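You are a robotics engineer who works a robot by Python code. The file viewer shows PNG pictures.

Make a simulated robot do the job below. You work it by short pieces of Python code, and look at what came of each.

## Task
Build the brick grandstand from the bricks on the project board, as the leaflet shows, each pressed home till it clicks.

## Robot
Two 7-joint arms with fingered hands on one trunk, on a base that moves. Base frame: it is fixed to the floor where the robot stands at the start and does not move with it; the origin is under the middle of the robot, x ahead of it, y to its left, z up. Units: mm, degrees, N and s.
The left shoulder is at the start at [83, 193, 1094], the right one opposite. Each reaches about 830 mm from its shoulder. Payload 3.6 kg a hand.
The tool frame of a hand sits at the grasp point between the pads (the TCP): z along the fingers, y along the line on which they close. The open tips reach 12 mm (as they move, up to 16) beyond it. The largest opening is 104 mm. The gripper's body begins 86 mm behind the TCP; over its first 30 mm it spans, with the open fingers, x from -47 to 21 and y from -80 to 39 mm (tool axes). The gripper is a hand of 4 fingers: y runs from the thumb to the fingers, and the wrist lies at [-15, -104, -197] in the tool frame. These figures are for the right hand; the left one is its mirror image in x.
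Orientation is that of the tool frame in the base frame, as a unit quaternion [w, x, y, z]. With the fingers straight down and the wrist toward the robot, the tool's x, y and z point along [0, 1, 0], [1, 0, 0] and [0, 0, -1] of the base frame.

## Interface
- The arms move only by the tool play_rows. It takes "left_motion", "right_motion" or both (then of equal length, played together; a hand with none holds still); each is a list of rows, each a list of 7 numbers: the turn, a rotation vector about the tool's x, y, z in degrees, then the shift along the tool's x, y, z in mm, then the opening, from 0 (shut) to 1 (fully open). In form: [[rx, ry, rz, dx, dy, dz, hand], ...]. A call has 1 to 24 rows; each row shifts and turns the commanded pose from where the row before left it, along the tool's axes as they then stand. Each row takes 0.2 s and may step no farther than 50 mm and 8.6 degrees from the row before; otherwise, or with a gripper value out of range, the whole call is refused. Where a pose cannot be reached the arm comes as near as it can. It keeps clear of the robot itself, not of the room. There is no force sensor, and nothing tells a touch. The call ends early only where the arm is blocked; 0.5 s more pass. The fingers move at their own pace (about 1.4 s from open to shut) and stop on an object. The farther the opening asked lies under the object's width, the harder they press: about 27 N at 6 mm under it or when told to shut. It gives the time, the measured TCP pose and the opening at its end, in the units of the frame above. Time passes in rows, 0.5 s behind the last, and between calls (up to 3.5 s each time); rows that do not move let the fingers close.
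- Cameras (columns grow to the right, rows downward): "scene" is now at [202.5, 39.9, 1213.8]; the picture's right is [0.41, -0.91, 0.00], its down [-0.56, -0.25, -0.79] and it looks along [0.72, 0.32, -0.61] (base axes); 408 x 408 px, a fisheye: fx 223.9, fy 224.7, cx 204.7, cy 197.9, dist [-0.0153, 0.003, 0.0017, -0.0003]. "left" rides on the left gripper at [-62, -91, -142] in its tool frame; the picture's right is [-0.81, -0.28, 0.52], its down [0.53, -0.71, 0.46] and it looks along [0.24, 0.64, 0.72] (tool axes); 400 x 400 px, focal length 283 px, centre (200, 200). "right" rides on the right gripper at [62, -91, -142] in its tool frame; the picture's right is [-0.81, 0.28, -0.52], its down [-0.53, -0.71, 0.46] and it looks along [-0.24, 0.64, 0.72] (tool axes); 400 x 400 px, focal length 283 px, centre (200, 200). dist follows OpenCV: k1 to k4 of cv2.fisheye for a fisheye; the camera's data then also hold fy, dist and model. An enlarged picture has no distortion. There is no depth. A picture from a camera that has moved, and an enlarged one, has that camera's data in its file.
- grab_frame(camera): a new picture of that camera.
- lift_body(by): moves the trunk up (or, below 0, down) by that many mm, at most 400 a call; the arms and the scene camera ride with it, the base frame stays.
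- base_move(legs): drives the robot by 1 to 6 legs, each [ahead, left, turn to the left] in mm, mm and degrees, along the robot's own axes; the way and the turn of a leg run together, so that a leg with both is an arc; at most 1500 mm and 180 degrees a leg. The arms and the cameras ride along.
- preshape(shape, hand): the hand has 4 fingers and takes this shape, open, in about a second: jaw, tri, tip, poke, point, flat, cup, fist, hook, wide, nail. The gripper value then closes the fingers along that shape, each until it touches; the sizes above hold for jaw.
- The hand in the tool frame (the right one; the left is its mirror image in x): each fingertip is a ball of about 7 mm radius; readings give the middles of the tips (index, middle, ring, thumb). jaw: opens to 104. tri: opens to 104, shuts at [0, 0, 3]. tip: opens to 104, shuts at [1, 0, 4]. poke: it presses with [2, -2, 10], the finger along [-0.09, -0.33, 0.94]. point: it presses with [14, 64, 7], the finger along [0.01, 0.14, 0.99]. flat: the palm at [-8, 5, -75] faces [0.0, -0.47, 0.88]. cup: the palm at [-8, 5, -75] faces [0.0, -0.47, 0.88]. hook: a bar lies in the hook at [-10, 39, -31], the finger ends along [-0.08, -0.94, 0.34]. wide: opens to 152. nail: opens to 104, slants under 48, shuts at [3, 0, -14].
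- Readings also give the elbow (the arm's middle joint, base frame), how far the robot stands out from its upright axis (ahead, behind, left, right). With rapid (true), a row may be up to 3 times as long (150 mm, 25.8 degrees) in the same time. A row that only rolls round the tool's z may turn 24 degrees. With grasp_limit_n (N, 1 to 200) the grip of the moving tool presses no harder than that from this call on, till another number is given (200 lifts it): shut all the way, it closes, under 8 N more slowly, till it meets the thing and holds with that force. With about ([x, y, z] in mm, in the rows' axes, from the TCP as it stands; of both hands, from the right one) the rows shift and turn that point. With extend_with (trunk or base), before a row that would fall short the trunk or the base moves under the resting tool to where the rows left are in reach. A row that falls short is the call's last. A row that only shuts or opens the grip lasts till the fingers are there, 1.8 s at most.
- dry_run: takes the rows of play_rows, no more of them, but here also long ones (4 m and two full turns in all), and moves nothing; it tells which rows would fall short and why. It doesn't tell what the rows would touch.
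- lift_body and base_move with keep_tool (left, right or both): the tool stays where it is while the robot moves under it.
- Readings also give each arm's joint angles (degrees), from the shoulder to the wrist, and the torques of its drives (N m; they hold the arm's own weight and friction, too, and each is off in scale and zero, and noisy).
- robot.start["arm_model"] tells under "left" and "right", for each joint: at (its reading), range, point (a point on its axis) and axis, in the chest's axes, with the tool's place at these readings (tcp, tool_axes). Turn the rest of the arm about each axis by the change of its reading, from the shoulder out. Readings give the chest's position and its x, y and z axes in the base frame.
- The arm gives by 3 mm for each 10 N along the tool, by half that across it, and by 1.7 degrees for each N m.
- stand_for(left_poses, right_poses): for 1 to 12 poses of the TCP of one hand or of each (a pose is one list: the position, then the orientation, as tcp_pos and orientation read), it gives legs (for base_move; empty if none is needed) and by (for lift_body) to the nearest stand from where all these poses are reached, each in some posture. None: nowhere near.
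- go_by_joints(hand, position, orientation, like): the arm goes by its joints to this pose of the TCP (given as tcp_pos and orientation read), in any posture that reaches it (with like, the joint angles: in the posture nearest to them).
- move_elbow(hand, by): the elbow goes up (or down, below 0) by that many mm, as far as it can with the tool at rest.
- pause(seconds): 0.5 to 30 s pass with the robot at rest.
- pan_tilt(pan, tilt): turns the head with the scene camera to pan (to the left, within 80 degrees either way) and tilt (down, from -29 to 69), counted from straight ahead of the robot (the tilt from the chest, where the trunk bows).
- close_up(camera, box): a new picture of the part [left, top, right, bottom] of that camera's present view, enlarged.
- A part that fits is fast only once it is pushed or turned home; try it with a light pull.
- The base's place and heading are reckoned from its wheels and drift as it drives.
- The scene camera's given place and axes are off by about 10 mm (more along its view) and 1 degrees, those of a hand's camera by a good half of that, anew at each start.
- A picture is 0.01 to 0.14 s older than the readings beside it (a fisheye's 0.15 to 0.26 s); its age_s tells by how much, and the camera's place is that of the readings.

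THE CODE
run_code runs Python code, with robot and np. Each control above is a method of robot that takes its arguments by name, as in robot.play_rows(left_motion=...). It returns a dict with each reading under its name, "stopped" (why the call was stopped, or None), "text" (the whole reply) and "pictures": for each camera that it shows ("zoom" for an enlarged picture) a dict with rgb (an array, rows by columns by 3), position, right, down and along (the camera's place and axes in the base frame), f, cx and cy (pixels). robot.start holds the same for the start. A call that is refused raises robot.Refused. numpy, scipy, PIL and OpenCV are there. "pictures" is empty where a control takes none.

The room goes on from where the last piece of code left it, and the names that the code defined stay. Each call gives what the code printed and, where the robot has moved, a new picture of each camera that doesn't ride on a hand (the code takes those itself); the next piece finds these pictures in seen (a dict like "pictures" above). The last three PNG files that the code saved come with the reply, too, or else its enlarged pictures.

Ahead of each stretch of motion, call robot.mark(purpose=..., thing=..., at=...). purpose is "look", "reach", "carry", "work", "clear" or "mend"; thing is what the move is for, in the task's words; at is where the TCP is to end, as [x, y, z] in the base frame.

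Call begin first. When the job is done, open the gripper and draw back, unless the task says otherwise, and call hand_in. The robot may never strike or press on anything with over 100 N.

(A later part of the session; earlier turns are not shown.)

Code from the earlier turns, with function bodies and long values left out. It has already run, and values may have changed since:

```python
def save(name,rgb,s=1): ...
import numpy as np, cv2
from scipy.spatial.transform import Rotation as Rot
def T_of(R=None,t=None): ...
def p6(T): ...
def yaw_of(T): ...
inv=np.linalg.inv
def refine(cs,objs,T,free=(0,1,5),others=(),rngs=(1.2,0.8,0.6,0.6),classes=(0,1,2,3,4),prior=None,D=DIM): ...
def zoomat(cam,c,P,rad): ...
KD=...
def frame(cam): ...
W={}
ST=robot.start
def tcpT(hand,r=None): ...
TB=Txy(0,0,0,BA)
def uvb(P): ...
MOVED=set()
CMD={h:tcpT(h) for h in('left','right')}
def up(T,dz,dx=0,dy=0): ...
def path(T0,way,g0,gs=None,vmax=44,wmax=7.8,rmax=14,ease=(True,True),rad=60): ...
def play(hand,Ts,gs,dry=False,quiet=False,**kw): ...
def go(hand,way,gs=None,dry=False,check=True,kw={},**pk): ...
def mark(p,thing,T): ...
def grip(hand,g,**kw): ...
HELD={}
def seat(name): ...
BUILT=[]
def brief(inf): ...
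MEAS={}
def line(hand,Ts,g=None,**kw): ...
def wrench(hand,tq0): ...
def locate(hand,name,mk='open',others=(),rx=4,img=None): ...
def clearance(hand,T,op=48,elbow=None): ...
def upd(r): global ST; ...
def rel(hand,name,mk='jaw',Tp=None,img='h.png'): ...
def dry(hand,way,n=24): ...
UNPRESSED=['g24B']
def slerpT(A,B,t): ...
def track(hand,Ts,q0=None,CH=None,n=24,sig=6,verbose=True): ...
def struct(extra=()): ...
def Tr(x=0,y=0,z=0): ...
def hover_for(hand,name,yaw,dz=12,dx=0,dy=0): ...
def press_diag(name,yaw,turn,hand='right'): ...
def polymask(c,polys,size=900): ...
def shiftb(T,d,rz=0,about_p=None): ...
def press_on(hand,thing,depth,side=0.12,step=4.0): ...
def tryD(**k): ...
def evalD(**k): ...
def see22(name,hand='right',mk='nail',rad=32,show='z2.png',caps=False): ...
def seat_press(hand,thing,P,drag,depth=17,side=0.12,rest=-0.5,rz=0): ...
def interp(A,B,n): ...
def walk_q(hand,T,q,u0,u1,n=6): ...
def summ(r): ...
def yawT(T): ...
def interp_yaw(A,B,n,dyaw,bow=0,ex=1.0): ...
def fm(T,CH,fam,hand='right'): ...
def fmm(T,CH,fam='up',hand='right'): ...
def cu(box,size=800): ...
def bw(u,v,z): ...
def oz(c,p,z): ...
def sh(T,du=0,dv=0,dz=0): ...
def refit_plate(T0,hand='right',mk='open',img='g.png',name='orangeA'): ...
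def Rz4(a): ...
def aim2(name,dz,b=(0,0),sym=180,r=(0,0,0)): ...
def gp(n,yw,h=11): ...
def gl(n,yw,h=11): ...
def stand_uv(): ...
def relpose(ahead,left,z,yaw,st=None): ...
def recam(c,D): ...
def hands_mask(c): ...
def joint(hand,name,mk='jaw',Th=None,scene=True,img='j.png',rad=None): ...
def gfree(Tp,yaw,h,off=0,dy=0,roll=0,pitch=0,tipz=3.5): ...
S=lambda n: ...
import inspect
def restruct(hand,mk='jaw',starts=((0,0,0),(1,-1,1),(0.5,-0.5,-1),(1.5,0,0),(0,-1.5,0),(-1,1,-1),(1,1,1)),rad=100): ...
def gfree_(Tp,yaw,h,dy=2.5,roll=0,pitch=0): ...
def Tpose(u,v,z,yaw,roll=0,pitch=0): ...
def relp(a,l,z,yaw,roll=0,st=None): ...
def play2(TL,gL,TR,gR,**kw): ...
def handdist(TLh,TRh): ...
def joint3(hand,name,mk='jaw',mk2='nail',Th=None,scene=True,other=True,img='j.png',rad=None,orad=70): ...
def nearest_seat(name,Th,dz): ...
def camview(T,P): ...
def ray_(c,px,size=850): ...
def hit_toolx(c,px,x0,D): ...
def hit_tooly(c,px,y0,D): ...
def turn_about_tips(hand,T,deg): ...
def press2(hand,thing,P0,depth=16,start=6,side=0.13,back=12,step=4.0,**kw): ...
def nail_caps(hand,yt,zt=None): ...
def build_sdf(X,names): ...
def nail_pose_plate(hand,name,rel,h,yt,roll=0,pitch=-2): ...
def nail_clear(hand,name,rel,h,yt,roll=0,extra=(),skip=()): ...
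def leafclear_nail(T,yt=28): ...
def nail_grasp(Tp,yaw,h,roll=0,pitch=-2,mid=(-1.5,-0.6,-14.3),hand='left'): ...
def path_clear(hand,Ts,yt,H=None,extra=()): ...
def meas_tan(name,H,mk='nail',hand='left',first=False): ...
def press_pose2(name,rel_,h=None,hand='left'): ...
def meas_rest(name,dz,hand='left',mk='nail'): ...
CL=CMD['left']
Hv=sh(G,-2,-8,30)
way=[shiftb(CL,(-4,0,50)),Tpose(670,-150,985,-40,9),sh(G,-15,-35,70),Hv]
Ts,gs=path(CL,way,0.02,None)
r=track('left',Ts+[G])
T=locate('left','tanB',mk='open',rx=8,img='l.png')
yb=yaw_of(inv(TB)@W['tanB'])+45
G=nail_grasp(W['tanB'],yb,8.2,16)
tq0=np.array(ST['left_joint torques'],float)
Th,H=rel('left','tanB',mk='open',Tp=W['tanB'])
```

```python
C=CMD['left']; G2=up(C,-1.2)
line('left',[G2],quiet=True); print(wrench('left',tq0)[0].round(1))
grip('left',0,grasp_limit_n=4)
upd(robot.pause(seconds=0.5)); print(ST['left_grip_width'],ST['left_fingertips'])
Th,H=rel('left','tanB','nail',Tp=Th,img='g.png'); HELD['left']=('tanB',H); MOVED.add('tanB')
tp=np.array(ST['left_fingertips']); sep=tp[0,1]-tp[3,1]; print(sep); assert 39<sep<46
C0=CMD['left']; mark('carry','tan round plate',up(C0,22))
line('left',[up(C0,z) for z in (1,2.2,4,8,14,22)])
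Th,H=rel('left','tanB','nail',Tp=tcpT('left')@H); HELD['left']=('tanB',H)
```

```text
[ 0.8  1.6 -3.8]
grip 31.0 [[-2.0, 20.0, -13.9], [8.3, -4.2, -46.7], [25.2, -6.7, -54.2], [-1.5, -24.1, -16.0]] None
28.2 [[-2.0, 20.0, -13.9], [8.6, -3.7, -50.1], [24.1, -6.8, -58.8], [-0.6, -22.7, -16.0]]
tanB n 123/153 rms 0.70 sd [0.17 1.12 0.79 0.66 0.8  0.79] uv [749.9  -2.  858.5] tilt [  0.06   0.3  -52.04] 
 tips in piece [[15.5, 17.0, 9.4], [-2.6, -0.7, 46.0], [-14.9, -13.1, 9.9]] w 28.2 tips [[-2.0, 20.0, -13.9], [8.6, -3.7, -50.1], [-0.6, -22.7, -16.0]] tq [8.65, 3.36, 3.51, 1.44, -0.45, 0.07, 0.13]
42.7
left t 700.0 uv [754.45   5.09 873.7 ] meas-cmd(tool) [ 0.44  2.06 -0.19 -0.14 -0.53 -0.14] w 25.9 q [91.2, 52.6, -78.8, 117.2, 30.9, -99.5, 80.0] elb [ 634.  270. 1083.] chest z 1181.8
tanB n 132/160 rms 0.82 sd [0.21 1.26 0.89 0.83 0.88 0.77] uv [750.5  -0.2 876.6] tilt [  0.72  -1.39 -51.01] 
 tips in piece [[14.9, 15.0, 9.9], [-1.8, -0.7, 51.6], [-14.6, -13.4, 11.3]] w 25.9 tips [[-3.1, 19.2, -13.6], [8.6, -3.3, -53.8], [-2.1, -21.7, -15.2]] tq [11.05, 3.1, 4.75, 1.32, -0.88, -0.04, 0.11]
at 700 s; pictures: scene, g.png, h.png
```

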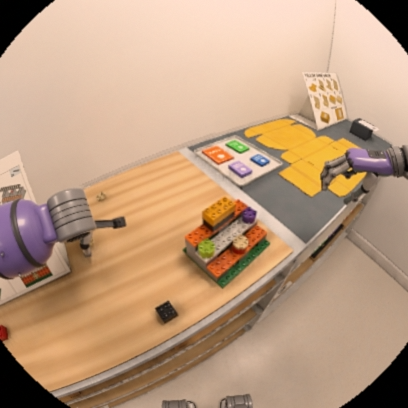

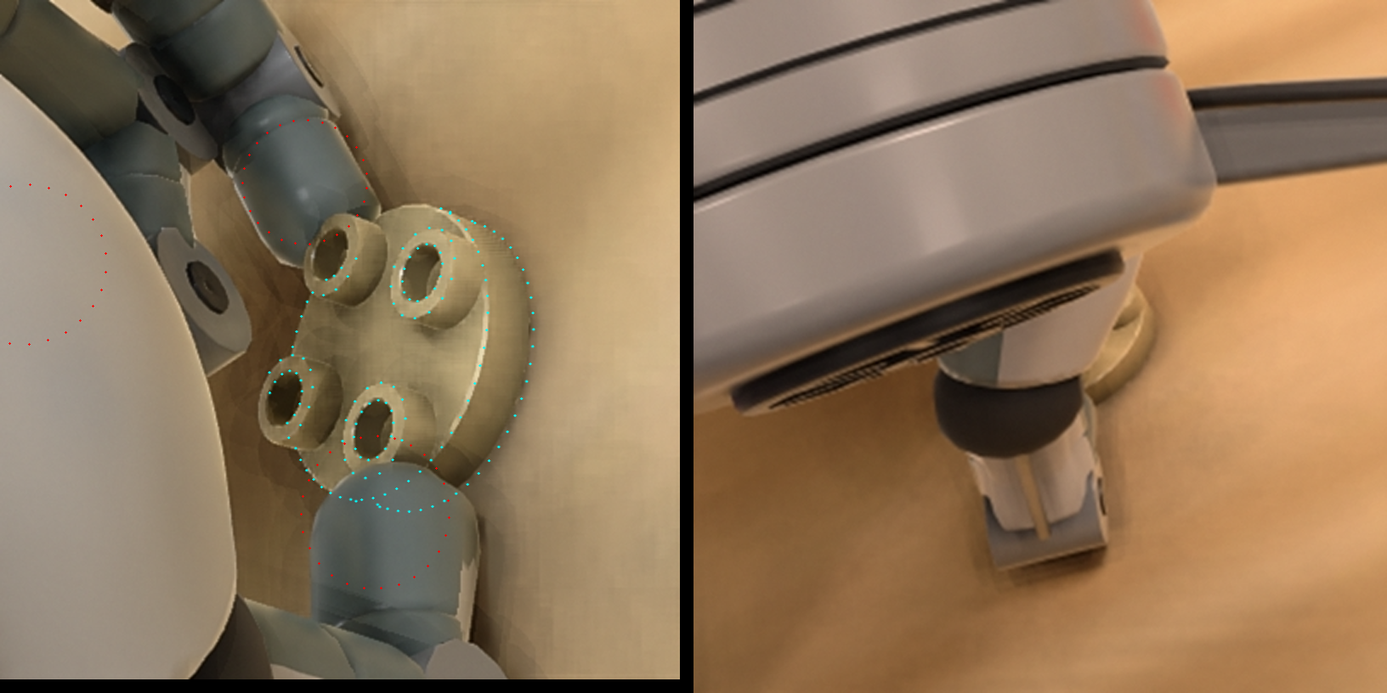

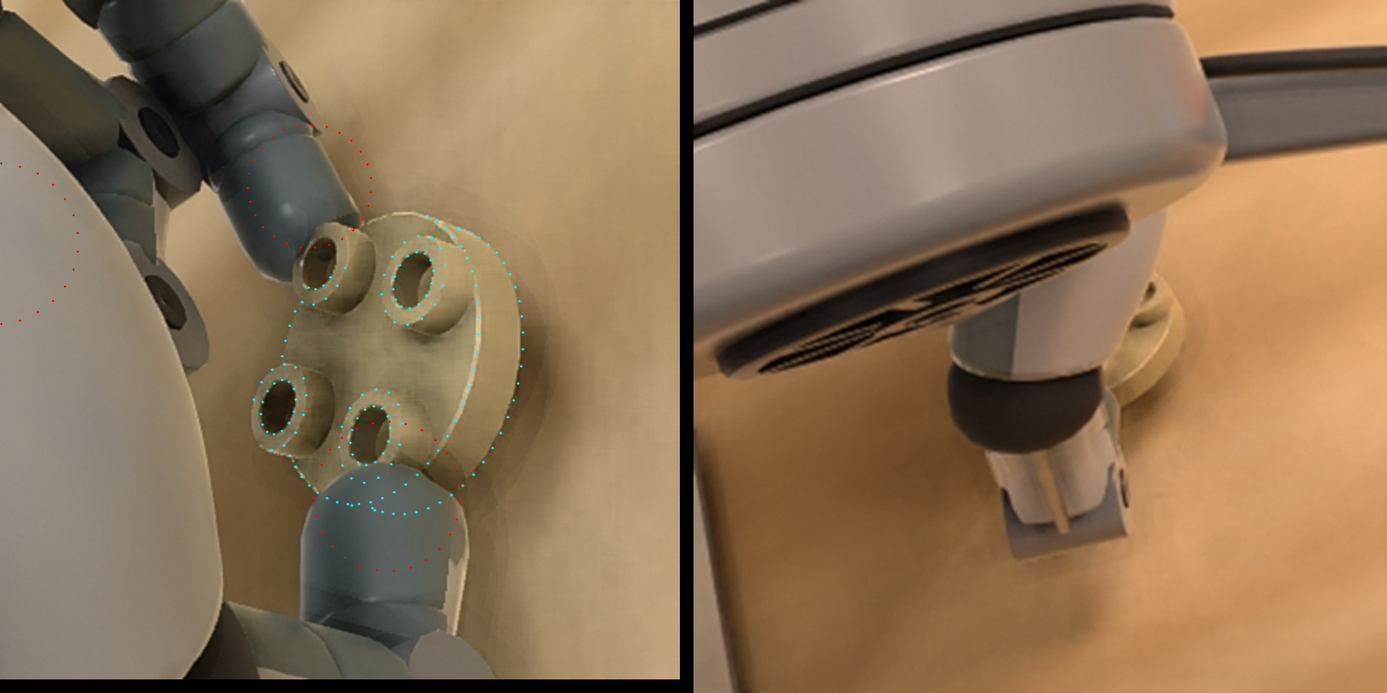

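```python
Ht=hover_for('left','tanB',-129,dz=19,dx=-3,dy=3); print(yawT(Ht),uvb(Ht[:3,3]))
CL=CMD['left']
def rotz_to(T,u,v,z,yaw):
    R=Rot.from_euler('z',yaw-yawT(T),degrees=True).as_matrix(); return T_of(R@T[:3,:3],bw(u,v,z))
way=[rotz_to(CL,700,-55,900,-28),rotz_to(Ht,605,-115,948,-95),shiftb(Ht,(-4,22,16)),Ht]
Ts,gs=path(CL,way,0,None,vmax=26,wmax=6.5,rmax=6.5); r=track('left',Ts); print(len(Ts)); pc=path_clear('left',Ts[-9:],22,H); print(pc)
print([clearance('left',T,op=42,elbow=bw(*o[4]))['panel'][0] for T,o in zip(Ts,r)])
print([round(float(np.degrees(np.arccos((T@H)[2,2]))),1) for T in Ts])
```

```text
-129.2436887120877 [[ 556.53 -217.86  943.49]]
  m 15 step 2 err 0.0 [  92.   52.  -80.  119.   31. -100.   79.] [ 635.  265. 1085.]
  m 18 step 3 err 0.0 [ 97.  51. -85. 124.  33. -97.  77.] [ 642.  254. 1098.]
  m 15 step 3 err 0.0 [102.  50. -89. 129.  34. -93.  72.] [ 648.  248. 1113.]
  m 12 step 4 err 0.0 [106.  52. -92. 132.  36. -85.  64.] [ 647.  257. 1127.]
  m 9 step 5 err 0.0 [110.  54. -94. 135.  38. -76.  55.] [ 646.  266. 1140.]
  m 8 step 5 err 0.0 [115.  55. -98. 136.  43. -66.  46.] [ 646.  272. 1157.]
  m 9 step 5 err 0.0 [ 121.   55. -103.  135.   50.  -56.   34.] [ 646.  272. 1176.]
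  m 11 step 6 err 0.0 [ 129.   53. -110.  133.   59.  -45.   22.] [ 647.  263. 1203.]
  m 15 step 7 err 0.0 [ 139.   45. -119.  129.   69.  -34.   11.] [ 650.  227. 1243.]
  m 21 step 15 err 0.0 [ 144.   36. -126.  123.   90.  -23.  -12.] [ 645.  186. 1276.]
  m 26 step 3 err 0.0 [ 130.   36. -110.  118.   93.  -34.  -24.] [ 660.  171. 1221.]
  m 29 step 1 err 0.0 [ 130.   34. -111.  115.   94.  -33.  -25.] [ 660.  158. 1220.]
  m 29 step 1 err 0.0 [ 130.   34. -111.  115.   94.  -33.  -25.] [ 660.  158. 1220.]
  min margin 8, max step 15, max err 0.0
23
['41 index0/orangeA p63', '37 index0/orangeA p53', '35 index0/lime p45', '34 index0/lime p36', '32 index0/lime p30', '31 index0/lime p27', '28 index0/lime p23', '21 ring1/yellow p18', '18 ring1/yellow p15']
[44, 60, 79, 98, 109, 115, 122, 130, 137, 145, 151, 155, 161, 168, 173, 179, 191, 197, 198, 174, 169, 169, 168]
code496:8: RuntimeWarning: invalid value encountered in arccos
  print([round(float(np.degrees(np.arccos((T@H)[2,2]))),1) for T in Ts])
[1.4, 1.4, 1.4, 1.4, 1.4, 1.2, 1.1, 1.0, 0.8, 0.7, 0.5, 0.4, 0.3, 0.1, nan, nan, nan, nan, nan, nan, nan, nan, nan]
at 700 s; pictures: none, as the robot has not moved
```

```python
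way=[rotz_to(CL,725,-95,908,-25),rotz_to(Ht,635,-150,958,-95),shiftb(Ht,(0,18,18)),Ht]
Ts,gs=path(CL,way,0,None,vmax=26,wmax=6.5,rmax=6.5); r=track('left',Ts,verbose=False); print(len(Ts),summ(r)); pc=path_clear('left',Ts[-12:],22,H); print(pc)
assert min(float(s.split()[0]) for s in pc)>12 and min(o[0] for o in r)>10 and len(Ts)<=26
mark('carry','tan round plate',Ht)
go('left',way,None,vmax=26,wmax=6.5,rmax=6.5)
print(ST['left_fingertips'])
H=meas_tan('tanB',H,first=True)
```

```text
24 m 15 step 13 err 0.0
['62 index0/orangeA p64', '53 index0/orangeA p57', '45 index1/yellow p52', '39 index0/orangeA p46', '35 index1/yellow p39', '32 index1/yellow p34', '29 index0/yellow p33', '31 ring1/yellow p31', '30 ring1/yellow p30', '28 ring1/yellow p25', '21 ring1/yellow p18', '18 ring1/yellow p15']
24 rows: every row is in reach
left t 705.1 uv [ 558.44 -215.11  944.7 ] meas-cmd(tool) [ 0.08 -3.33 -1.27 -0.25  0.04 -0.04] w 26.4 q [105.6, 36.4, -82.0, 114.9, 82.8, -54.2, -26.6] elb [ 657.  172. 1118.] chest z 1181.0
[[-3.1, 19.2, -13.6], [9.1, -2.4, -55.4], [24.8, -6.3, -61.9], [-1.7, -21.8, -16.1]]
struct n 748/912 rms 1.02 sd [0.11 0.18 0.23 0.11 0.09 0.08] [-1.74 -3.18 -0.04  0.26 -0.12  0.24]
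hand cam only [ 0.25  0.77 -0.41 -1.69  0.9  -0.99] n 128/161 rms 0.77 sd [0.18 1.1  0.83 0.79 0.83 0.77]
scene struct n 3692/4131 rms 0.78 sd [0.07 0.12 0.15 0.05 0.06 0.03] [ 0.7  4.4  3.5 -0.1  0.1 -0. ]
other struct n 1824/1990 rms 1.04 sd [0.23 0.2  0.15 0.06 0.08 0.08] [ 1.5  2.3  1.9 -0.1  0.  -0.1]
JOINT3 tanB [-3.11  8.36 21.06] [ 2.53 -1.25 -0.93] n 315/405 rms 1.20 sd [0.12 0.16 0.13 0.6  0.55 0.51]
moved in hand [ 0.09 -1.63  1.07 -3.22  1.47 -0.63] tips in piece [[14.4, 16.3, 10.2], [-15.0, -12.5, 10.2]]
at 705 s; pictures: scene, j.png
```

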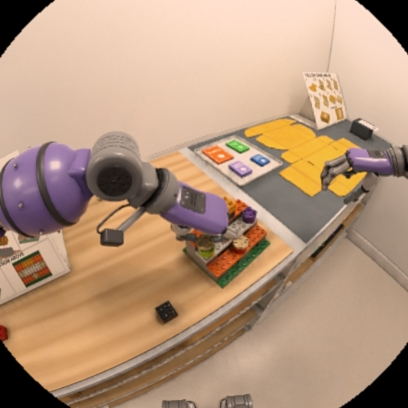

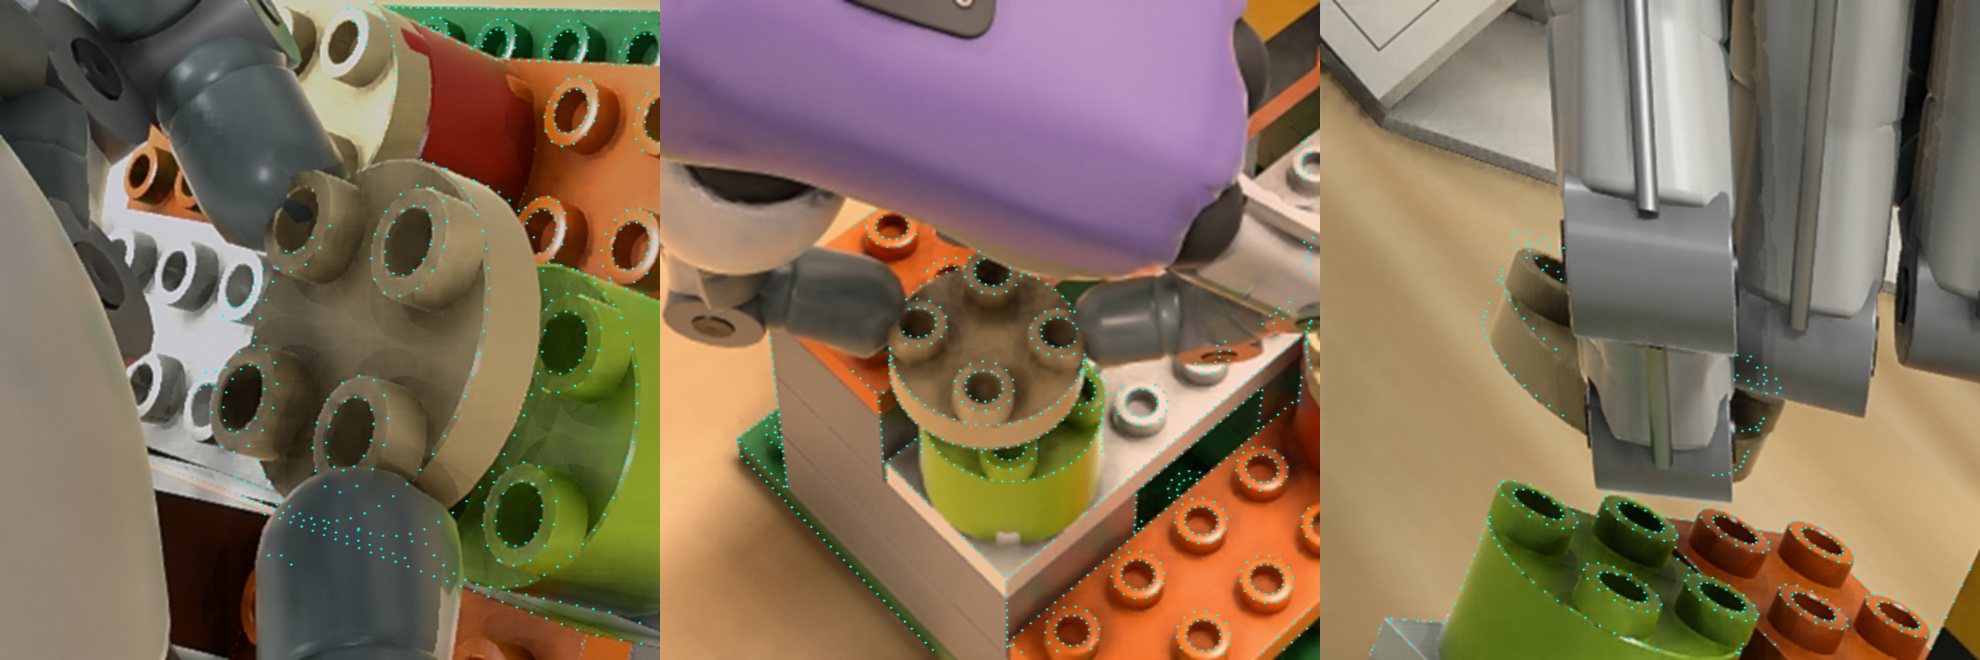

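```python
src=inspect.getsource(joint3)
src=src.replace("T,i=refine(cs,KD[name],Th,free=(0,1,2,3,4,5),others=oth,rngs=(1.5,1.0,0.8,0.6))",
"ry=Th[:3,3]-np.array(c0['position']); ry/=np.linalg.norm(ry); T,i=max([refine(cs,KD[name],Tr(*(ry*s))@Th,free=(0,1,2,3,4,5),others=oth,rngs=(1.5,1.0,0.8,0.6)) for s in (0,-1.5,1.5,-3,3)],key=lambda r:r[1]['n']-40*r[1]['rms'])")
exec(src)
H=meas_tan('tanB',H)
```

```text
struct n 753/905 rms 0.98 sd [0.1  0.18 0.22 0.11 0.08 0.07] [-0.06 -0.03 -0.1   0.27 -0.06 -0.02]
hand cam only [ 0.15  2.2  -1.19  1.32 -0.46 -0.4 ] n 127/161 rms 0.75 sd [0.18 1.16 0.78 0.76 0.82 0.79]
scene struct n 3700/4128 rms 0.78 sd [0.07 0.12 0.15 0.05 0.06 0.03] [ 0.7  4.5  3.6 -0.1  0.1  0. ]
other struct n 1823/1990 rms 1.05 sd [0.23 0.2  0.15 0.06 0.08 0.08] [ 1.6  2.4  2.  -0.1 -0.  -0.1]
JOINT3 tanB [-3.25  8.52 21.38] [ 2.07 -0.95 -1.21] n 310/403 rms 1.07 sd [0.12 0.16 0.12 0.52 0.56 0.49]
moved in hand [ 0.08 -0.12  0.25  0.45 -0.35 -0.31] tips in piece [[14.3, 16.5, 9.7], [-14.9, -12.4, 10.1]]
at 705 s; pictures: j.png
```

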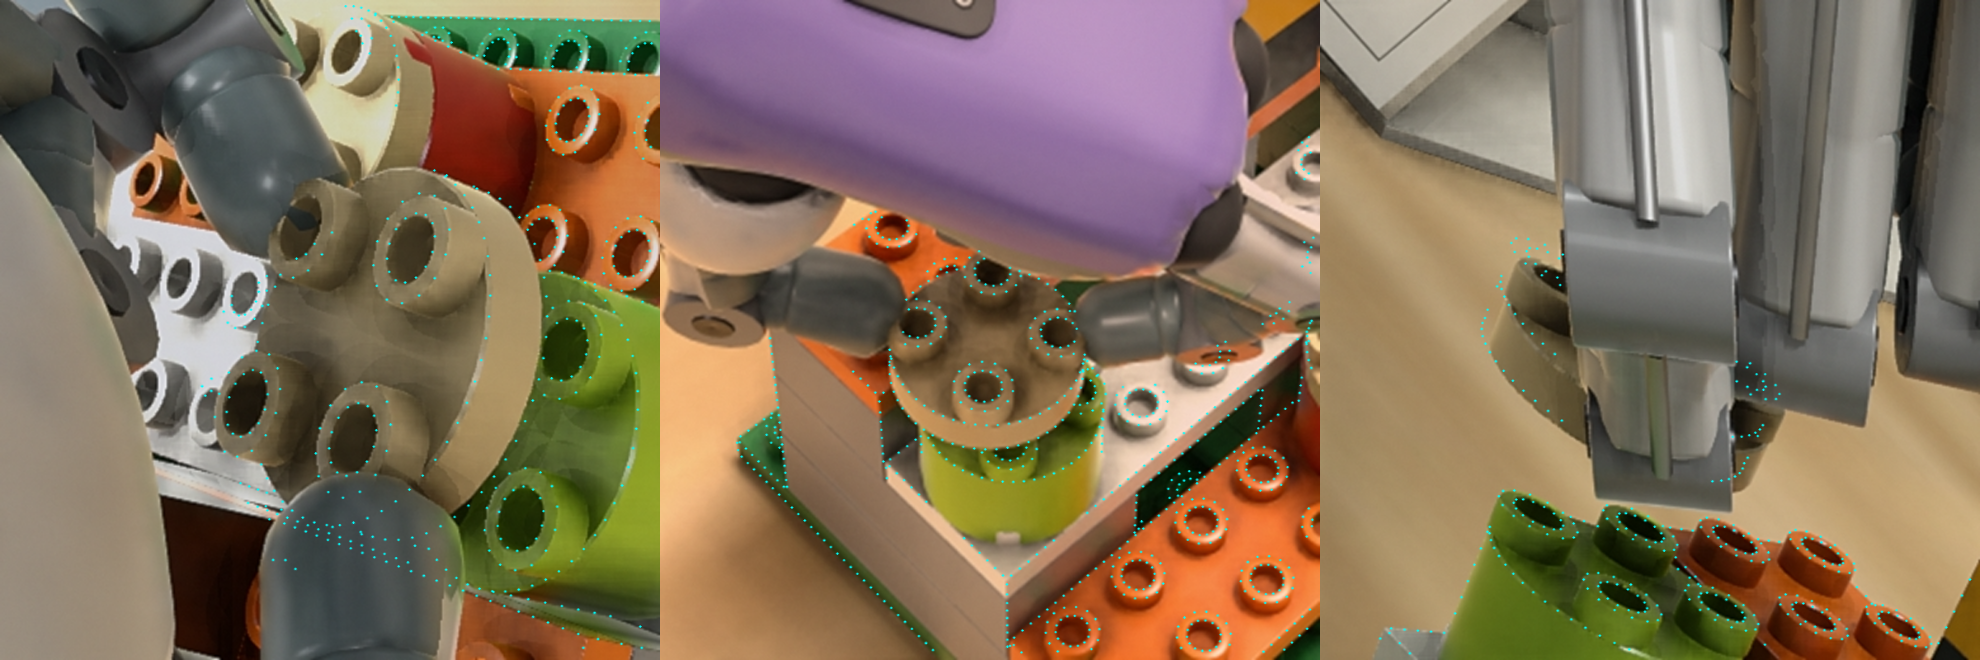

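```python
src2=src.replace("    finally: BUILT[:]=sv","        MEAS['cs']=cs; MEAS['oth']=oth; MEAS['ry']=ry\n    finally: BUILT[:]=sv"); exec(src2)
T=joint3('left','tanB',mk='nail',mk2='open',rad=27,img=None)
cs=MEAS['cs']; Tb=MEAS['Tb']; S=nearest_seat('tanB',T,0)
def rep(T): return np.round(Tb[:3,:3].T@(T[:3,3]-S[:3,3]),2),np.round(np.degrees(Tb[:3,:3].T@Rot.from_matrix(T[:3,:3]@S[:3,:3].T).as_rotvec()),1)
for idx in ((0,),(1,),(0,1),(0,2),(1,2),(0,1,2)):
    for s in (0,2.5):
        T_,i=refine([cs[k] for k in idx],KD['tanB'],Tr(*(MEAS['ry']*s))@T,free=(0,1,2,3,4,5),others=MEAS['oth'],rngs=(1.5,1.0,0.8,0.6)); print(idx,s,*rep(T_),brief(i))
print([np.round(Tb[:3,:3].T@np.array(c['along']),2) for c in cs])
```

```text
scene struct n 3718/4119 rms 0.78 sd [0.07 0.12 0.15 0.05 0.06 0.03] [ 0.7  4.4  3.6 -0.1  0.1  0. ]
other struct n 1739/1912 rms 1.03 sd [0.23 0.2  0.15 0.06 0.08 0.08] [ 1.6  2.4  1.9 -0.2 -0.  -0.1]
JOINT3 tanB [-3.29  8.57 21.46] [ 2.11 -0.75 -1.21] n 308/405 rms 1.05 sd [0.13 0.16 0.13 0.52 0.58 0.5 ]
(0,) 0 [-3.31  6.31 19.91] [ 1.2 -0.8 -1.2] n 129/160 rms 0.77 sd [0.17 1.15 0.78 0.76 0.81 0.77]
(0,) 2.5 [-3.32  6.29 19.9 ] [ 1.2 -0.8 -1.2] n 129/160 rms 0.78 sd [0.17 1.14 0.78 0.76 0.81 0.77]
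(1,) 0 [-2.28  7.55 19.34] [ 1.4 -0.5 -1.1] n 157/170 rms 0.84 sd [1.44 1.34 2.47 1.03 1.08 0.66]
(1,) 2.5 [-2.29  7.54 19.33] [ 1.4 -0.4 -1.2] n 159/170 rms 0.84 sd [1.45 1.35 2.48 1.02 1.05 0.64]
(0, 1) 0 [-3.29  8.56 21.47] [ 2.  -0.8 -1.2] n 284/331 rms 1.01 sd [0.14 0.17 0.15 0.54 0.61 0.51]
(0, 1) 2.5 [-3.29  8.56 21.47] [ 2.  -0.8 -1.2] n 284/330 rms 1.00 sd [0.14 0.17 0.15 0.53 0.61 0.51]
(0, 2) 0 [-3.31  6.94 20.47] [ 1.1 -0.4 -1.2] n 174/237 rms 0.92 sd [0.16 0.21 0.1  0.59 0.69 0.7 ]
(0, 2) 2.5 [-3.29  6.85 20.41] [ 1.  -0.5 -1.2] n 182/236 rms 0.97 sd [0.16 0.21 0.1  0.6  0.7  0.69]
(1, 2) 0 [-2.79  7.96 20.19] [ 1.4 -0.1 -1.2] n 200/247 rms 1.02 sd [0.18 0.22 0.2  0.89 0.73 0.65]
(1, 2) 2.5 [-2.62  7.67 19.87] [ 0.8  0.1 -1.3] n 210/244 rms 1.03 sd [0.16 0.18 0.16 0.81 0.8  0.66]
(0, 1, 2) 0 [-3.25  8.52 21.41] [ 2.1 -1.  -1.1] n 308/405 rms 1.03 sd [0.13 0.16 0.12 0.52 0.58 0.49]
(0, 1, 2) 2.5 [-3.16  7.13 20.5 ] [ 1.5 -0.9 -1.1] n 266/403 rms 1.17 sd [0.13 0.18 0.09 0.53 0.58 0.6 ]
[array([-0.16, -0.77, -0.61]), array([ 0.55, -0.49, -0.68]), array([ 0.88,  0.11, -0.46])]
at 705 s; pictures: 2945_zoom.png, 2947_zoom.png, 2948_zoom.png
```

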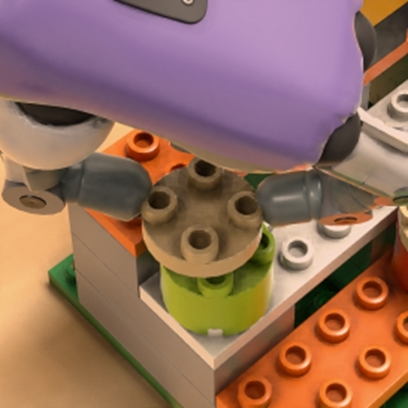

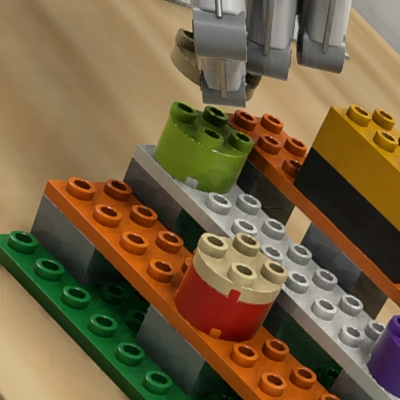

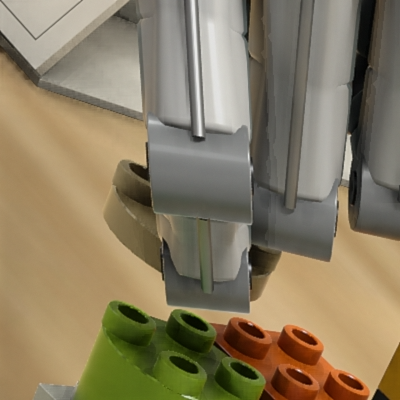

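```python
T_,i=refine([cs[0],cs[2]],KD['tanB'],Tr(*(MEAS['ry']*2.5))@T,free=(0,1,2,3,4,5),others=MEAS['oth'],rngs=(1.5,1.0,0.8,0.6))
MEAS['Th']=shiftb(T_,(0.2,0.5,0)); H=inv(MEAS['Tt'])@MEAS['Th']; HELD['left']=('tanB',H)
A=aim2('tanB',6.8,b=(0,0),sym=90); print(path_clear('left',[A,up(A,-3.3)],21,H),path_clear('left',[up(A,-3.3)],26))
mark('carry','tan round plate',A)
line('left',[slerpT(CMD['left'],A,t) for t in (.3,.65,.9,1)])
H=meas_tan('tanB',H)
def pairs(name):
    cs=MEAS['cs']; Tb=MEAS['Tb']; T=MEAS['Th']; S=nearest_seat(name,T,0)
    rep=lambda T:(np.round(Tb[:3,:3].T@(T[:3,3]-S[:3,3]),2),np.round(np.degrees(Tb[:3,:3].T@Rot.from_matrix(T[:3,:3]@S[:3,:3].T).as_rotvec()),1))
    for idx in ((0,),(1,),(0,1),(0,2),(1,2)):
        T_,i=refine([cs[k] for k in idx],KD[name],T,free=(0,1,2,3,4,5),others=MEAS['oth'],rngs=(1.5,1.0,0.8,0.6)); print(idx,*rep(T_),brief(i))
pairs('tanB')
```

```text
['3 ring1/yellow p2', '1 ring1/yellow p0'] ['1 ring1/yellow']
Traceback (most recent call last):
  File "code500", line 5, in <module>
    line('left',[slerpT(CMD['left'],A,t) for t in (.3,.65,.9,1)])
    ~~~~^^^^^^^^^^^^^^^^^^^^^^^^^^^^^^^^^^^^^^^^^^^^^^^^^^^^^^^^^
  File "code34", line 2, in line
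    def line(hand,Ts,g=None,**kw): return play(hand,Ts,[GR[hand] if g is None else g]*len(Ts),**kw)
                                          ~~~~^^^^^^^^^^^^^^^^^^^^^^^^^^^^^^^^^^^^^^^^^^^^^^^^^^^^^
  File "code499", line 4, in rep
    def rep(T): return np.round(Tb[:3,:3].T@(T[:3,3]-S[:3,3]),2),np.round(np.degrees(Tb[:3,:3].T@Rot.from_matrix(T[:3,:3]@S[:3,:3].T).as_rotvec()),1)
                                             ~^^^^^^
TypeError: string indices must be integers, not 'tuple'
at 706 s; pictures: scene
```

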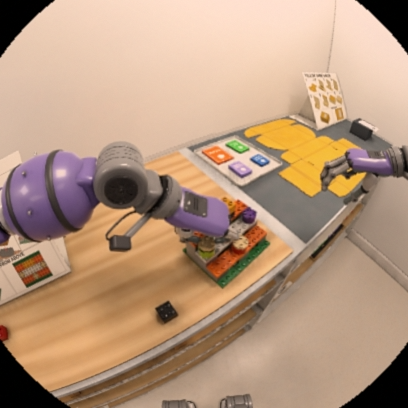

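```python
def rep(hand):
    T=tcpT(hand); print(hand,'t',ST['time'],'uv',uvb(T[:3,3])[0].round(1),'meas-cmd(tool)',p6(inv(CMD[hand])@T),'w',ST[hand+'_grip_width'],'q',ST[hand+'_joint angles'],'elb',uvb(np.array(ST[hand+'_elbow']))[0].round())
print(p6(inv(A)@CMD['left'])); rep('left')
H=meas_tan('tanB',H)
def pairs(name):
    cs=MEAS['cs']; Tb=MEAS['Tb']; T=MEAS['Th']; S=nearest_seat(name,T,0)
    f=lambda T:(np.round(Tb[:3,:3].T@(T[:3,3]-S[:3,3]),2),np.round(np.degrees(Tb[:3,:3].T@Rot.from_matrix(T[:3,:3]@S[:3,:3].T).as_rotvec()),1))
    for idx in ((0,),(1,),(0,1),(0,2),(1,2)):
        T_,i=refine([cs[k] for k in idx],KD[name],T,free=(0,1,2,3,4,5),others=MEAS['oth'],rngs=(1.5,1.0,0.8,0.6)); print(idx,*f(T_),brief(i))
pairs('tanB')
cr=frame('right'); zr=zoomat('right',cr,(MEAS['Tb']@np.array([10,38,105,1.]))[:3],50)
save('a.png',cv2.resize(zr['rgb'],(850,850),interpolation=cv2.INTER_CUBIC))
```

```text
[-0.  0.  0.  0.  0. -0.]
left t 706.2 uv [ 561.5 -222.7  931.9] meas-cmd(tool) [ 0.15 -2.12 -2.07 -0.34  0.14  0.09] w 26.4 q [104.1, 36.1, -83.6, 113.4, 80.6, -51.1, -26.7] elb [ 657.  171. 1115.]
struct n 666/827 rms 1.02 sd [0.11 0.19 0.23 0.12 0.09 0.08] [ 2.44  2.05  0.78  0.29 -0.18 -0.01]
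hand cam only [ 0.24  0.99 -0.56 -0.48  0.34 -0.17] n 132/163 rms 0.76 sd [0.17 1.13 0.81 0.66 0.81 0.75]
scene struct n 3552/3943 rms 0.82 sd [0.08 0.12 0.16 0.05 0.06 0.03] [-1.8  2.5  3.  -0.1  0.2 -0. ]
other struct n 1689/1860 rms 1.03 sd [0.23 0.2  0.15 0.07 0.08 0.08] [-0.7  0.3  1.2 -0.2  0.  -0.1]
JOINT3 tanB [ 0.01 -0.75  6.43] [ 0.74 -0.54 -0.28] n 332/401 rms 1.14 sd [0.12 0.14 0.1  0.48 0.57 0.53]
moved in hand [ 0.33  0.24 -0.08 -0.78  0.52 -0.21] tips in piece [[14.1, 15.2, 10.7], [-15.1, -13.8, 11.2]]
(0,) [ 0.12 -1.21  6.17] [ 0.6 -0.5 -0.1] n 129/162 rms 0.80 sd [0.18 1.18 0.83 0.67 0.83 0.76]
(1,) [ 0.47 -1.21  5.28] [ 0.7 -1.1  0.1] n 151/163 rms 0.81 sd [1.48 1.4  2.66 1.16 1.11 0.71]
(0, 1) [ 0.04 -0.75  6.37] [ 0.8 -0.9 -0.2] n 277/323 rms 1.00 sd [0.14 0.17 0.15 0.52 0.69 0.57]
(0, 2) [ 0.11 -0.92  6.48] [ 0.3 -0.1 -0.3] n 190/239 rms 1.04 sd [0.16 0.21 0.11 0.58 0.67 0.67]
(1, 2) [-0.24 -0.65  6.42] [ 0.6 -0.2 -0.2] n 205/240 rms 1.05 sd [0.17 0.19 0.15 0.88 0.8  0.73]
at 706 s; pictures: j.png, a.png
```

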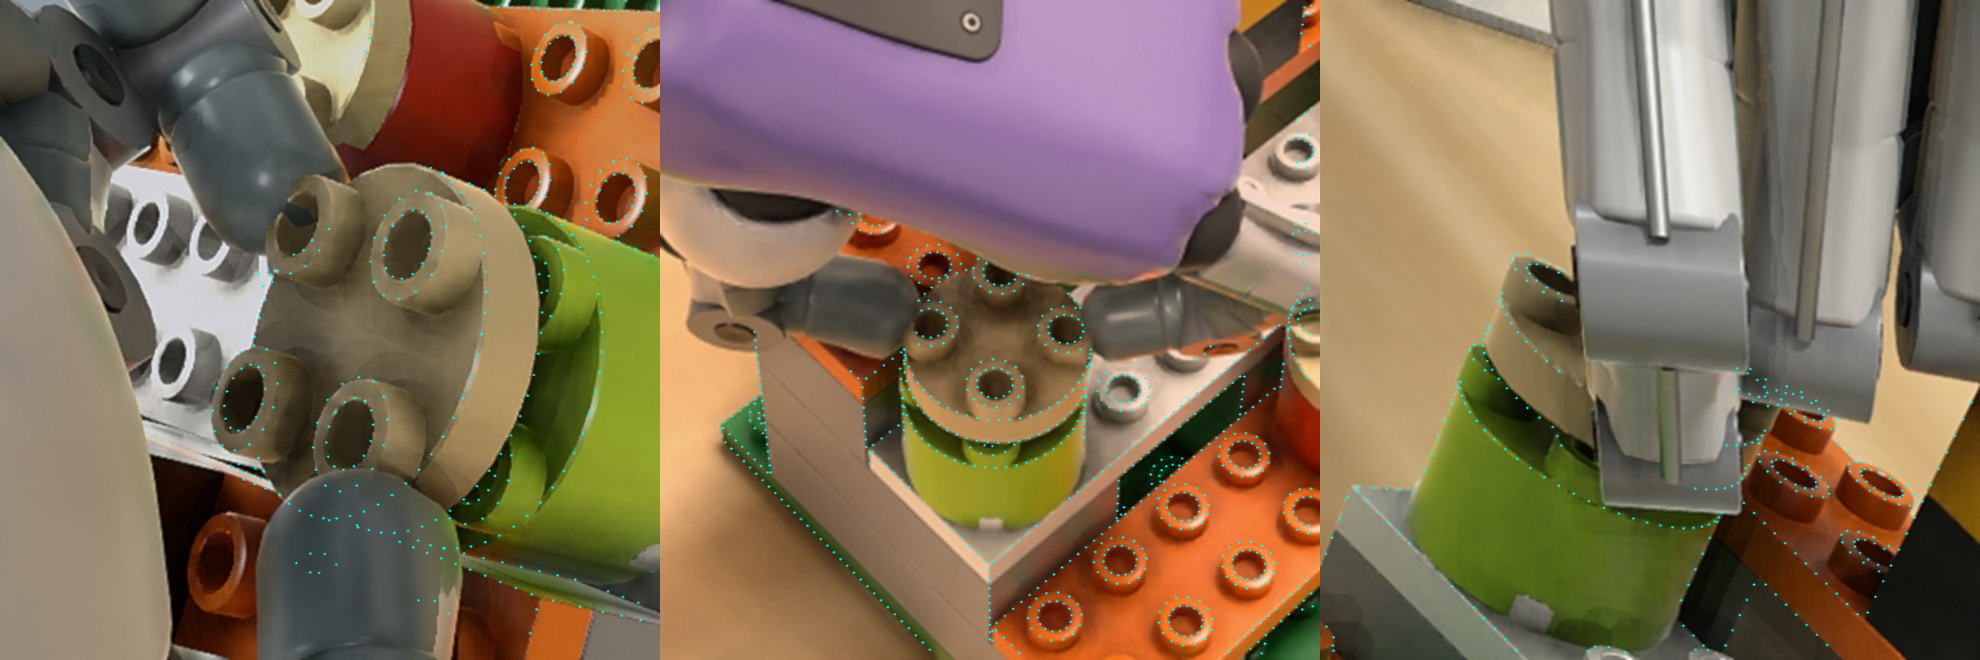

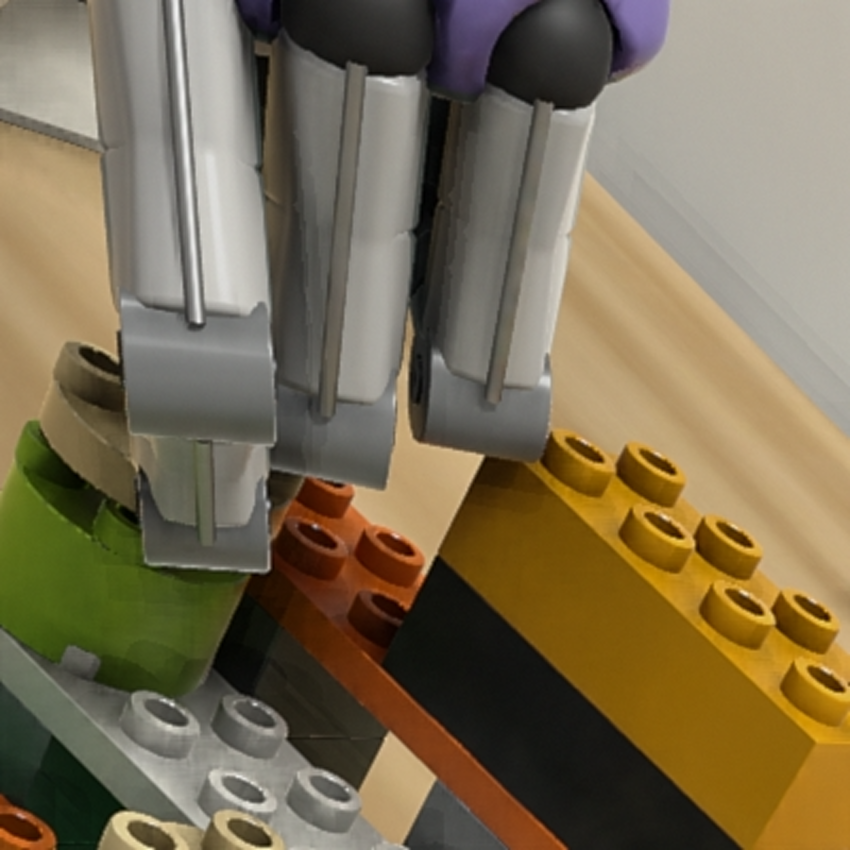

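```python
A=aim2('tanB',3.7,b=(0,0),sym=90)
mark('carry','tan round plate',A)
line('left',[up(A,1.2),A])
H=meas_tan('tanB',H)
pairs('tanB')
```

```text
left t 707.1 uv [ 561.6 -222.6  927.8] meas-cmd(tool) [ 0.19 -1.83 -0.57 -0.14  0.12  0.05] w 26.1 q [103.5, 36.5, -83.5, 113.5, 80.4, -50.3, -26.8] elb [ 654.  174. 1113.]
struct n 641/830 rms 0.99 sd [0.11 0.19 0.22 0.14 0.09 0.08] [-1.64  0.63  0.15  0.25 -0.13  0.08]
hand cam only [ 0.98 -0.19 -1.42  1.71  0.89 -0.19] n 133/166 rms 0.89 sd [0.18 1.08 0.75 0.71 0.84 0.74]
scene struct n 3551/3950 rms 0.81 sd [0.08 0.12 0.15 0.05 0.06 0.03] [-0.1  1.9  2.7 -0.1  0.2  0. ]
other struct n 1657/1856 rms 1.04 sd [0.23 0.2  0.15 0.07 0.08 0.08] [ 0.7 -0.2  0.9 -0.1  0.  -0.1]
JOINT3 tanB [ 0.11 -1.23  2.52] [ 0.76  1.84 -3.62] n 213/370 rms 1.44 sd [0.15 0.21 0.14 0.67 0.72 0.8 ]
moved in hand [ 0.87  0.33 -1.49 -0.54 -1.88 -3.53] tips in piece [[11.9, 16.0, 12.9], [-13.8, -14.9, 12.6]]
(0,) [ 0.03 -0.53  2.75] [-1.5 -1.1 -0.2] n 127/158 rms 0.87 sd [0.17 1.15 0.78 0.72 0.82 0.71]
(1,) [ 2.37 -2.07 -1.17] [-1.9 -1.7 -0.1] n 113/123 rms 0.87 sd [2.22 1.79 3.49 1.56 1.31 0.81]
(0, 1) [0.05 0.1  3.17] [-1.2 -1.2 -0.2] n 261/306 rms 0.89 sd [0.13 0.19 0.15 0.52 0.62 0.5 ]
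(0, 2) [-0.19 -1.    2.52] [-1.6  1.5 -2.3] n 159/233 rms 1.30 sd [0.17 0.28 0.16 0.68 0.81 0.9 ]
(1, 2) [ 0.71 -0.64  1.87] [ 1.   1.6 -5. ] n 123/208 rms 1.26 sd [0.24 0.32 0.2  1.67 1.02 1.46]
at 707 s; pictures: scene, j.png
```

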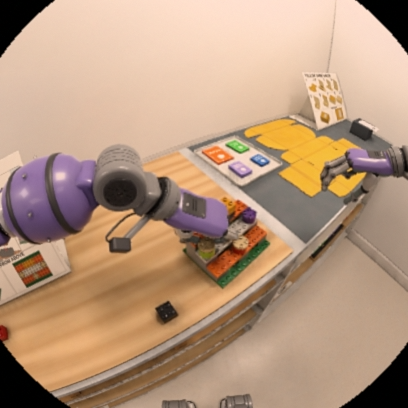

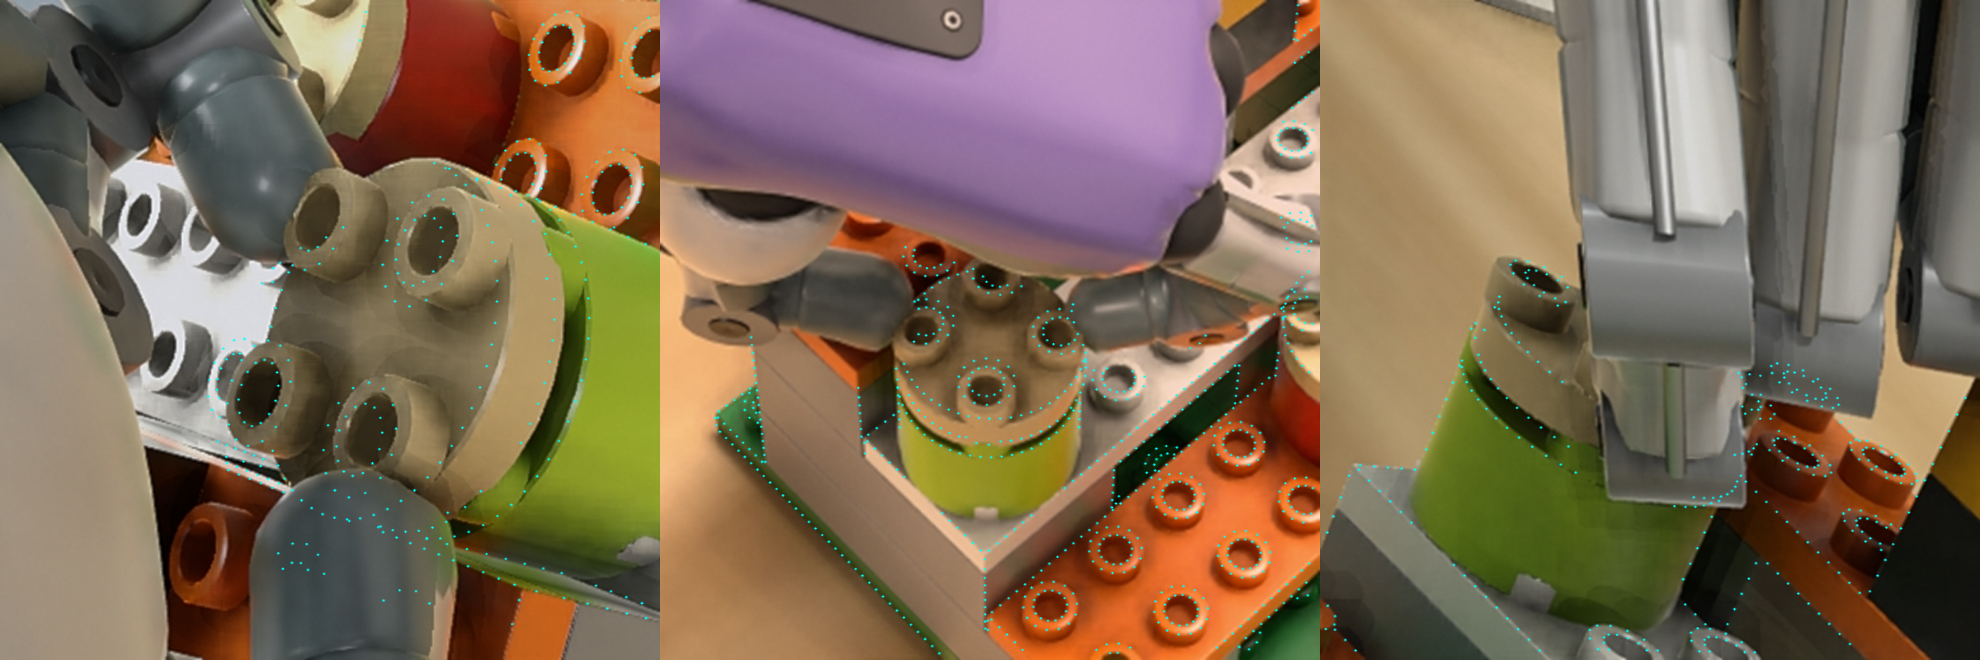

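```python
T=joint3('left','tanB',mk='nail',mk2='open',Th=nearest_seat('tanB',MEAS['Th'],3.3),rad=27)
H=inv(MEAS['Tt'])@T; HELD['left']=('tanB',H)
```

```text
scene struct n 3542/3932 rms 0.81 sd [0.08 0.12 0.15 0.05 0.06 0.03] [-0.2  1.9  2.7 -0.1  0.1  0. ]
other struct n 1639/1829 rms 1.00 sd [0.23 0.2  0.15 0.07 0.08 0.08] [ 0.7 -0.2  0.9 -0.1  0.  -0.1]
JOINT3 tanB [0.06 0.06 3.18] [-1.38 -0.97 -0.26] n 320/373 rms 0.94 sd [0.11 0.13 0.09 0.49 0.52 0.47]
at 707 s; pictures: j.png
```

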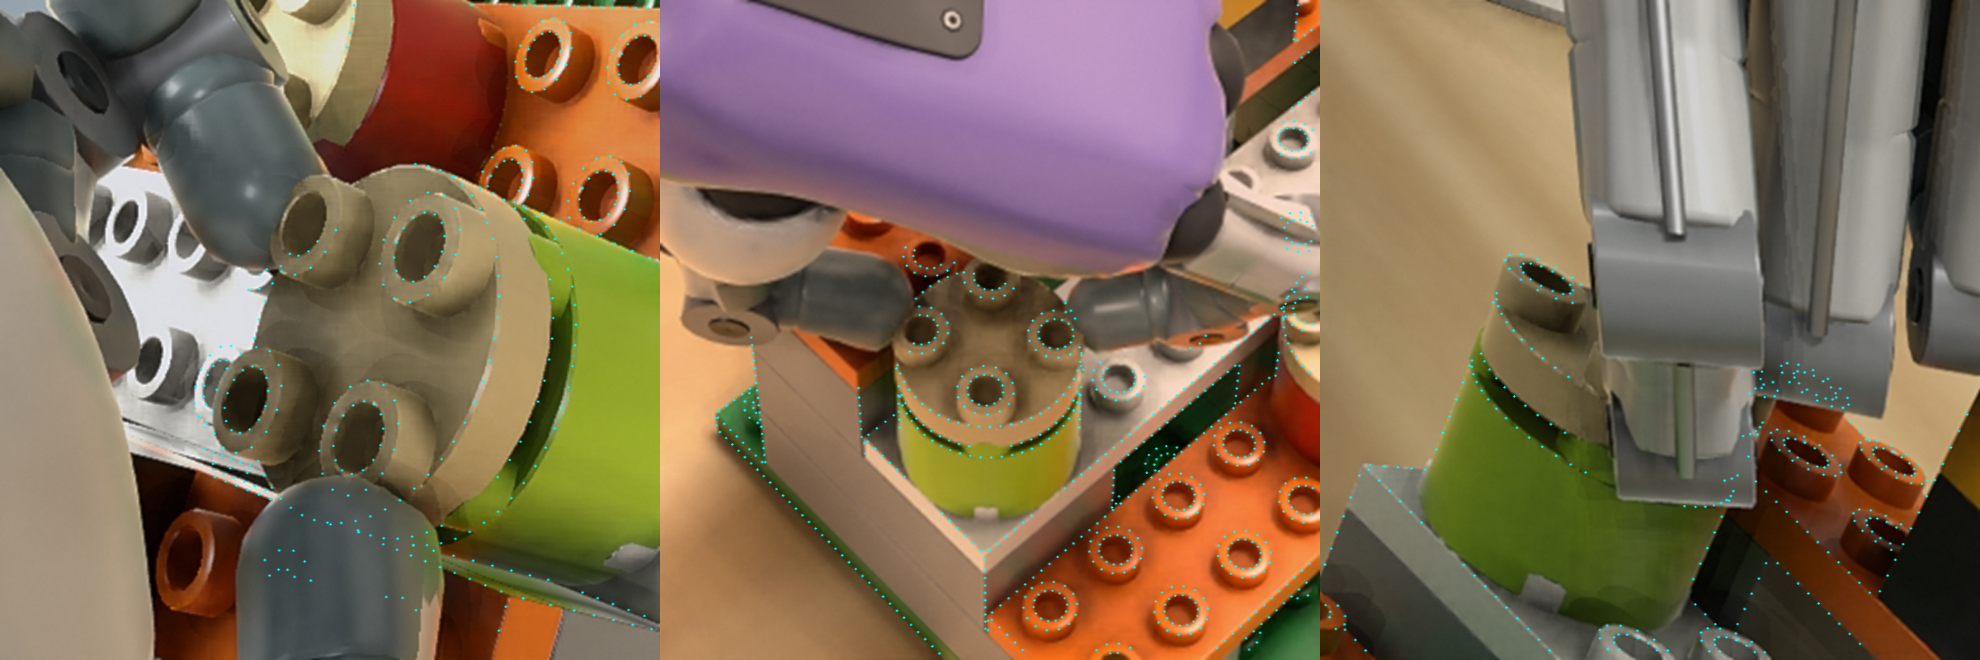

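```python
A=CMD['left']; mark('clear','tan round plate',up(A,17))
grip('left',0.35); HELD.pop('left'); W['tanB']=MEAS['Th']; BUILT.append('tanB'); UNPRESSED.append('tanB')
CMD['left']=tcpT('left'); CL=CMD['left']
Pt=press_pose2('tanB',-177); Hh=shiftb(Pt,(0,1,15)); U=shiftb(CL,(-0.5,0.5,18))
def slerp_lag(A,B,t,tl):
    "heading and place by t, lean by tl"
    T=slerpT(A,B,t); Ra=Rot.from_euler('z',-yawT(A),degrees=True).as_matrix()@A[:3,:3]; Rb=Rot.from_euler('z',-yawT(B),degrees=True).as_matrix()@B[:3,:3]
    L=slerpT(T_of(Ra,np.zeros(3)),T_of(Rb,np.zeros(3)),tl)[:3,:3]; dy=(yawT(B)-yawT(A)+180)%360-180
    T[:3,:3]=Rot.from_euler('z',yawT(A)+dy*t,degrees=True).as_matrix()@L; return T
Ts=[up(CL,6),U]+[shiftb(slerp_lag(U,Hh,t,t**1.3),(0,2*np.sin(np.pi*t),3*np.sin(np.pi*t))) for t in (0.1,0.24,0.39,0.54,0.69,0.83,0.94,1.0)]
yts=[26,26,22,16,10,8,8,8,8,8]
pc=[path_clear('left',[T],y)[0] for T,y in zip(Ts,yts)]; print(pc, summ(track('left',Ts,verbose=False)))
assert min(float(s.split()[0]) for s in pc[1:])>8
mark('reach','tan round plate',Hh)
play('left',Ts,[0.35,0.35]+[0.02]*8,grasp_limit_n=20)
print(ST['left_fingertips'])
T=meas_rest('tanB',3.3)
```

```text
grip 36.9 [[-1.6, 25.7, -13.9], [8.7, -4.1, -47.3], [25.9, -7.2, -56.8], [-0.7, -25.2, -14.5]] None
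['5 thumb0/tanB', '14 thumb0/tanB', '14 thumb0/tanB', '15 thumb0/tanB', '16 thumb0/tanB', '16 thumb0/tanB', '16 thumb0/tanB', '15 thumb0/tanB', '15 thumb0/tanB', '14 thumb0/tanB'] m 30 step 10 err 0.0
left t 710.9 uv [ 553.8 -217.2  946.3] meas-cmd(tool) [-0.17 -0.59 -0.74  0.11  0.21 -0.01] w 2.9 q [107.3, 18.1, -79.9, 80.0, 117.1, -87.1, -78.8] elb [ 643.   74. 1124.]
[[-3.2, 7.3, -14.6], [9.3, -4.0, -46.3], [25.4, -7.1, -55.4], [-3.6, -9.3, -15.3]]
struct n 1080/1405 rms 1.06 sd [0.09 0.13 0.14 0.08 0.06 0.06] [-0.52 -2.45 -0.79 -0.09 -0.13 -0.09]
tips [[-7.9, 3.2, 34.8], [8.6, 4.4, 34.9]]
scene struct n 3680/4140 rms 0.82 sd [0.07 0.11 0.15 0.05 0.06 0.03] [-0.1  4.7  3.9  0.3  0.1  0.2]
other struct n 1722/1874 rms 1.02 sd [0.23 0.2  0.15 0.07 0.08 0.08] [1.3 2.5 1.8 0.2 0.  0.1]
JOINT3 tanB [ 0.02 -0.01  3.29] [-1.67 -0.83  0.09] n 362/462 rms 1.10 sd [0.11 0.12 0.07 0.46 0.44 0.46]
at 711 s; pictures: scene, j.png
```

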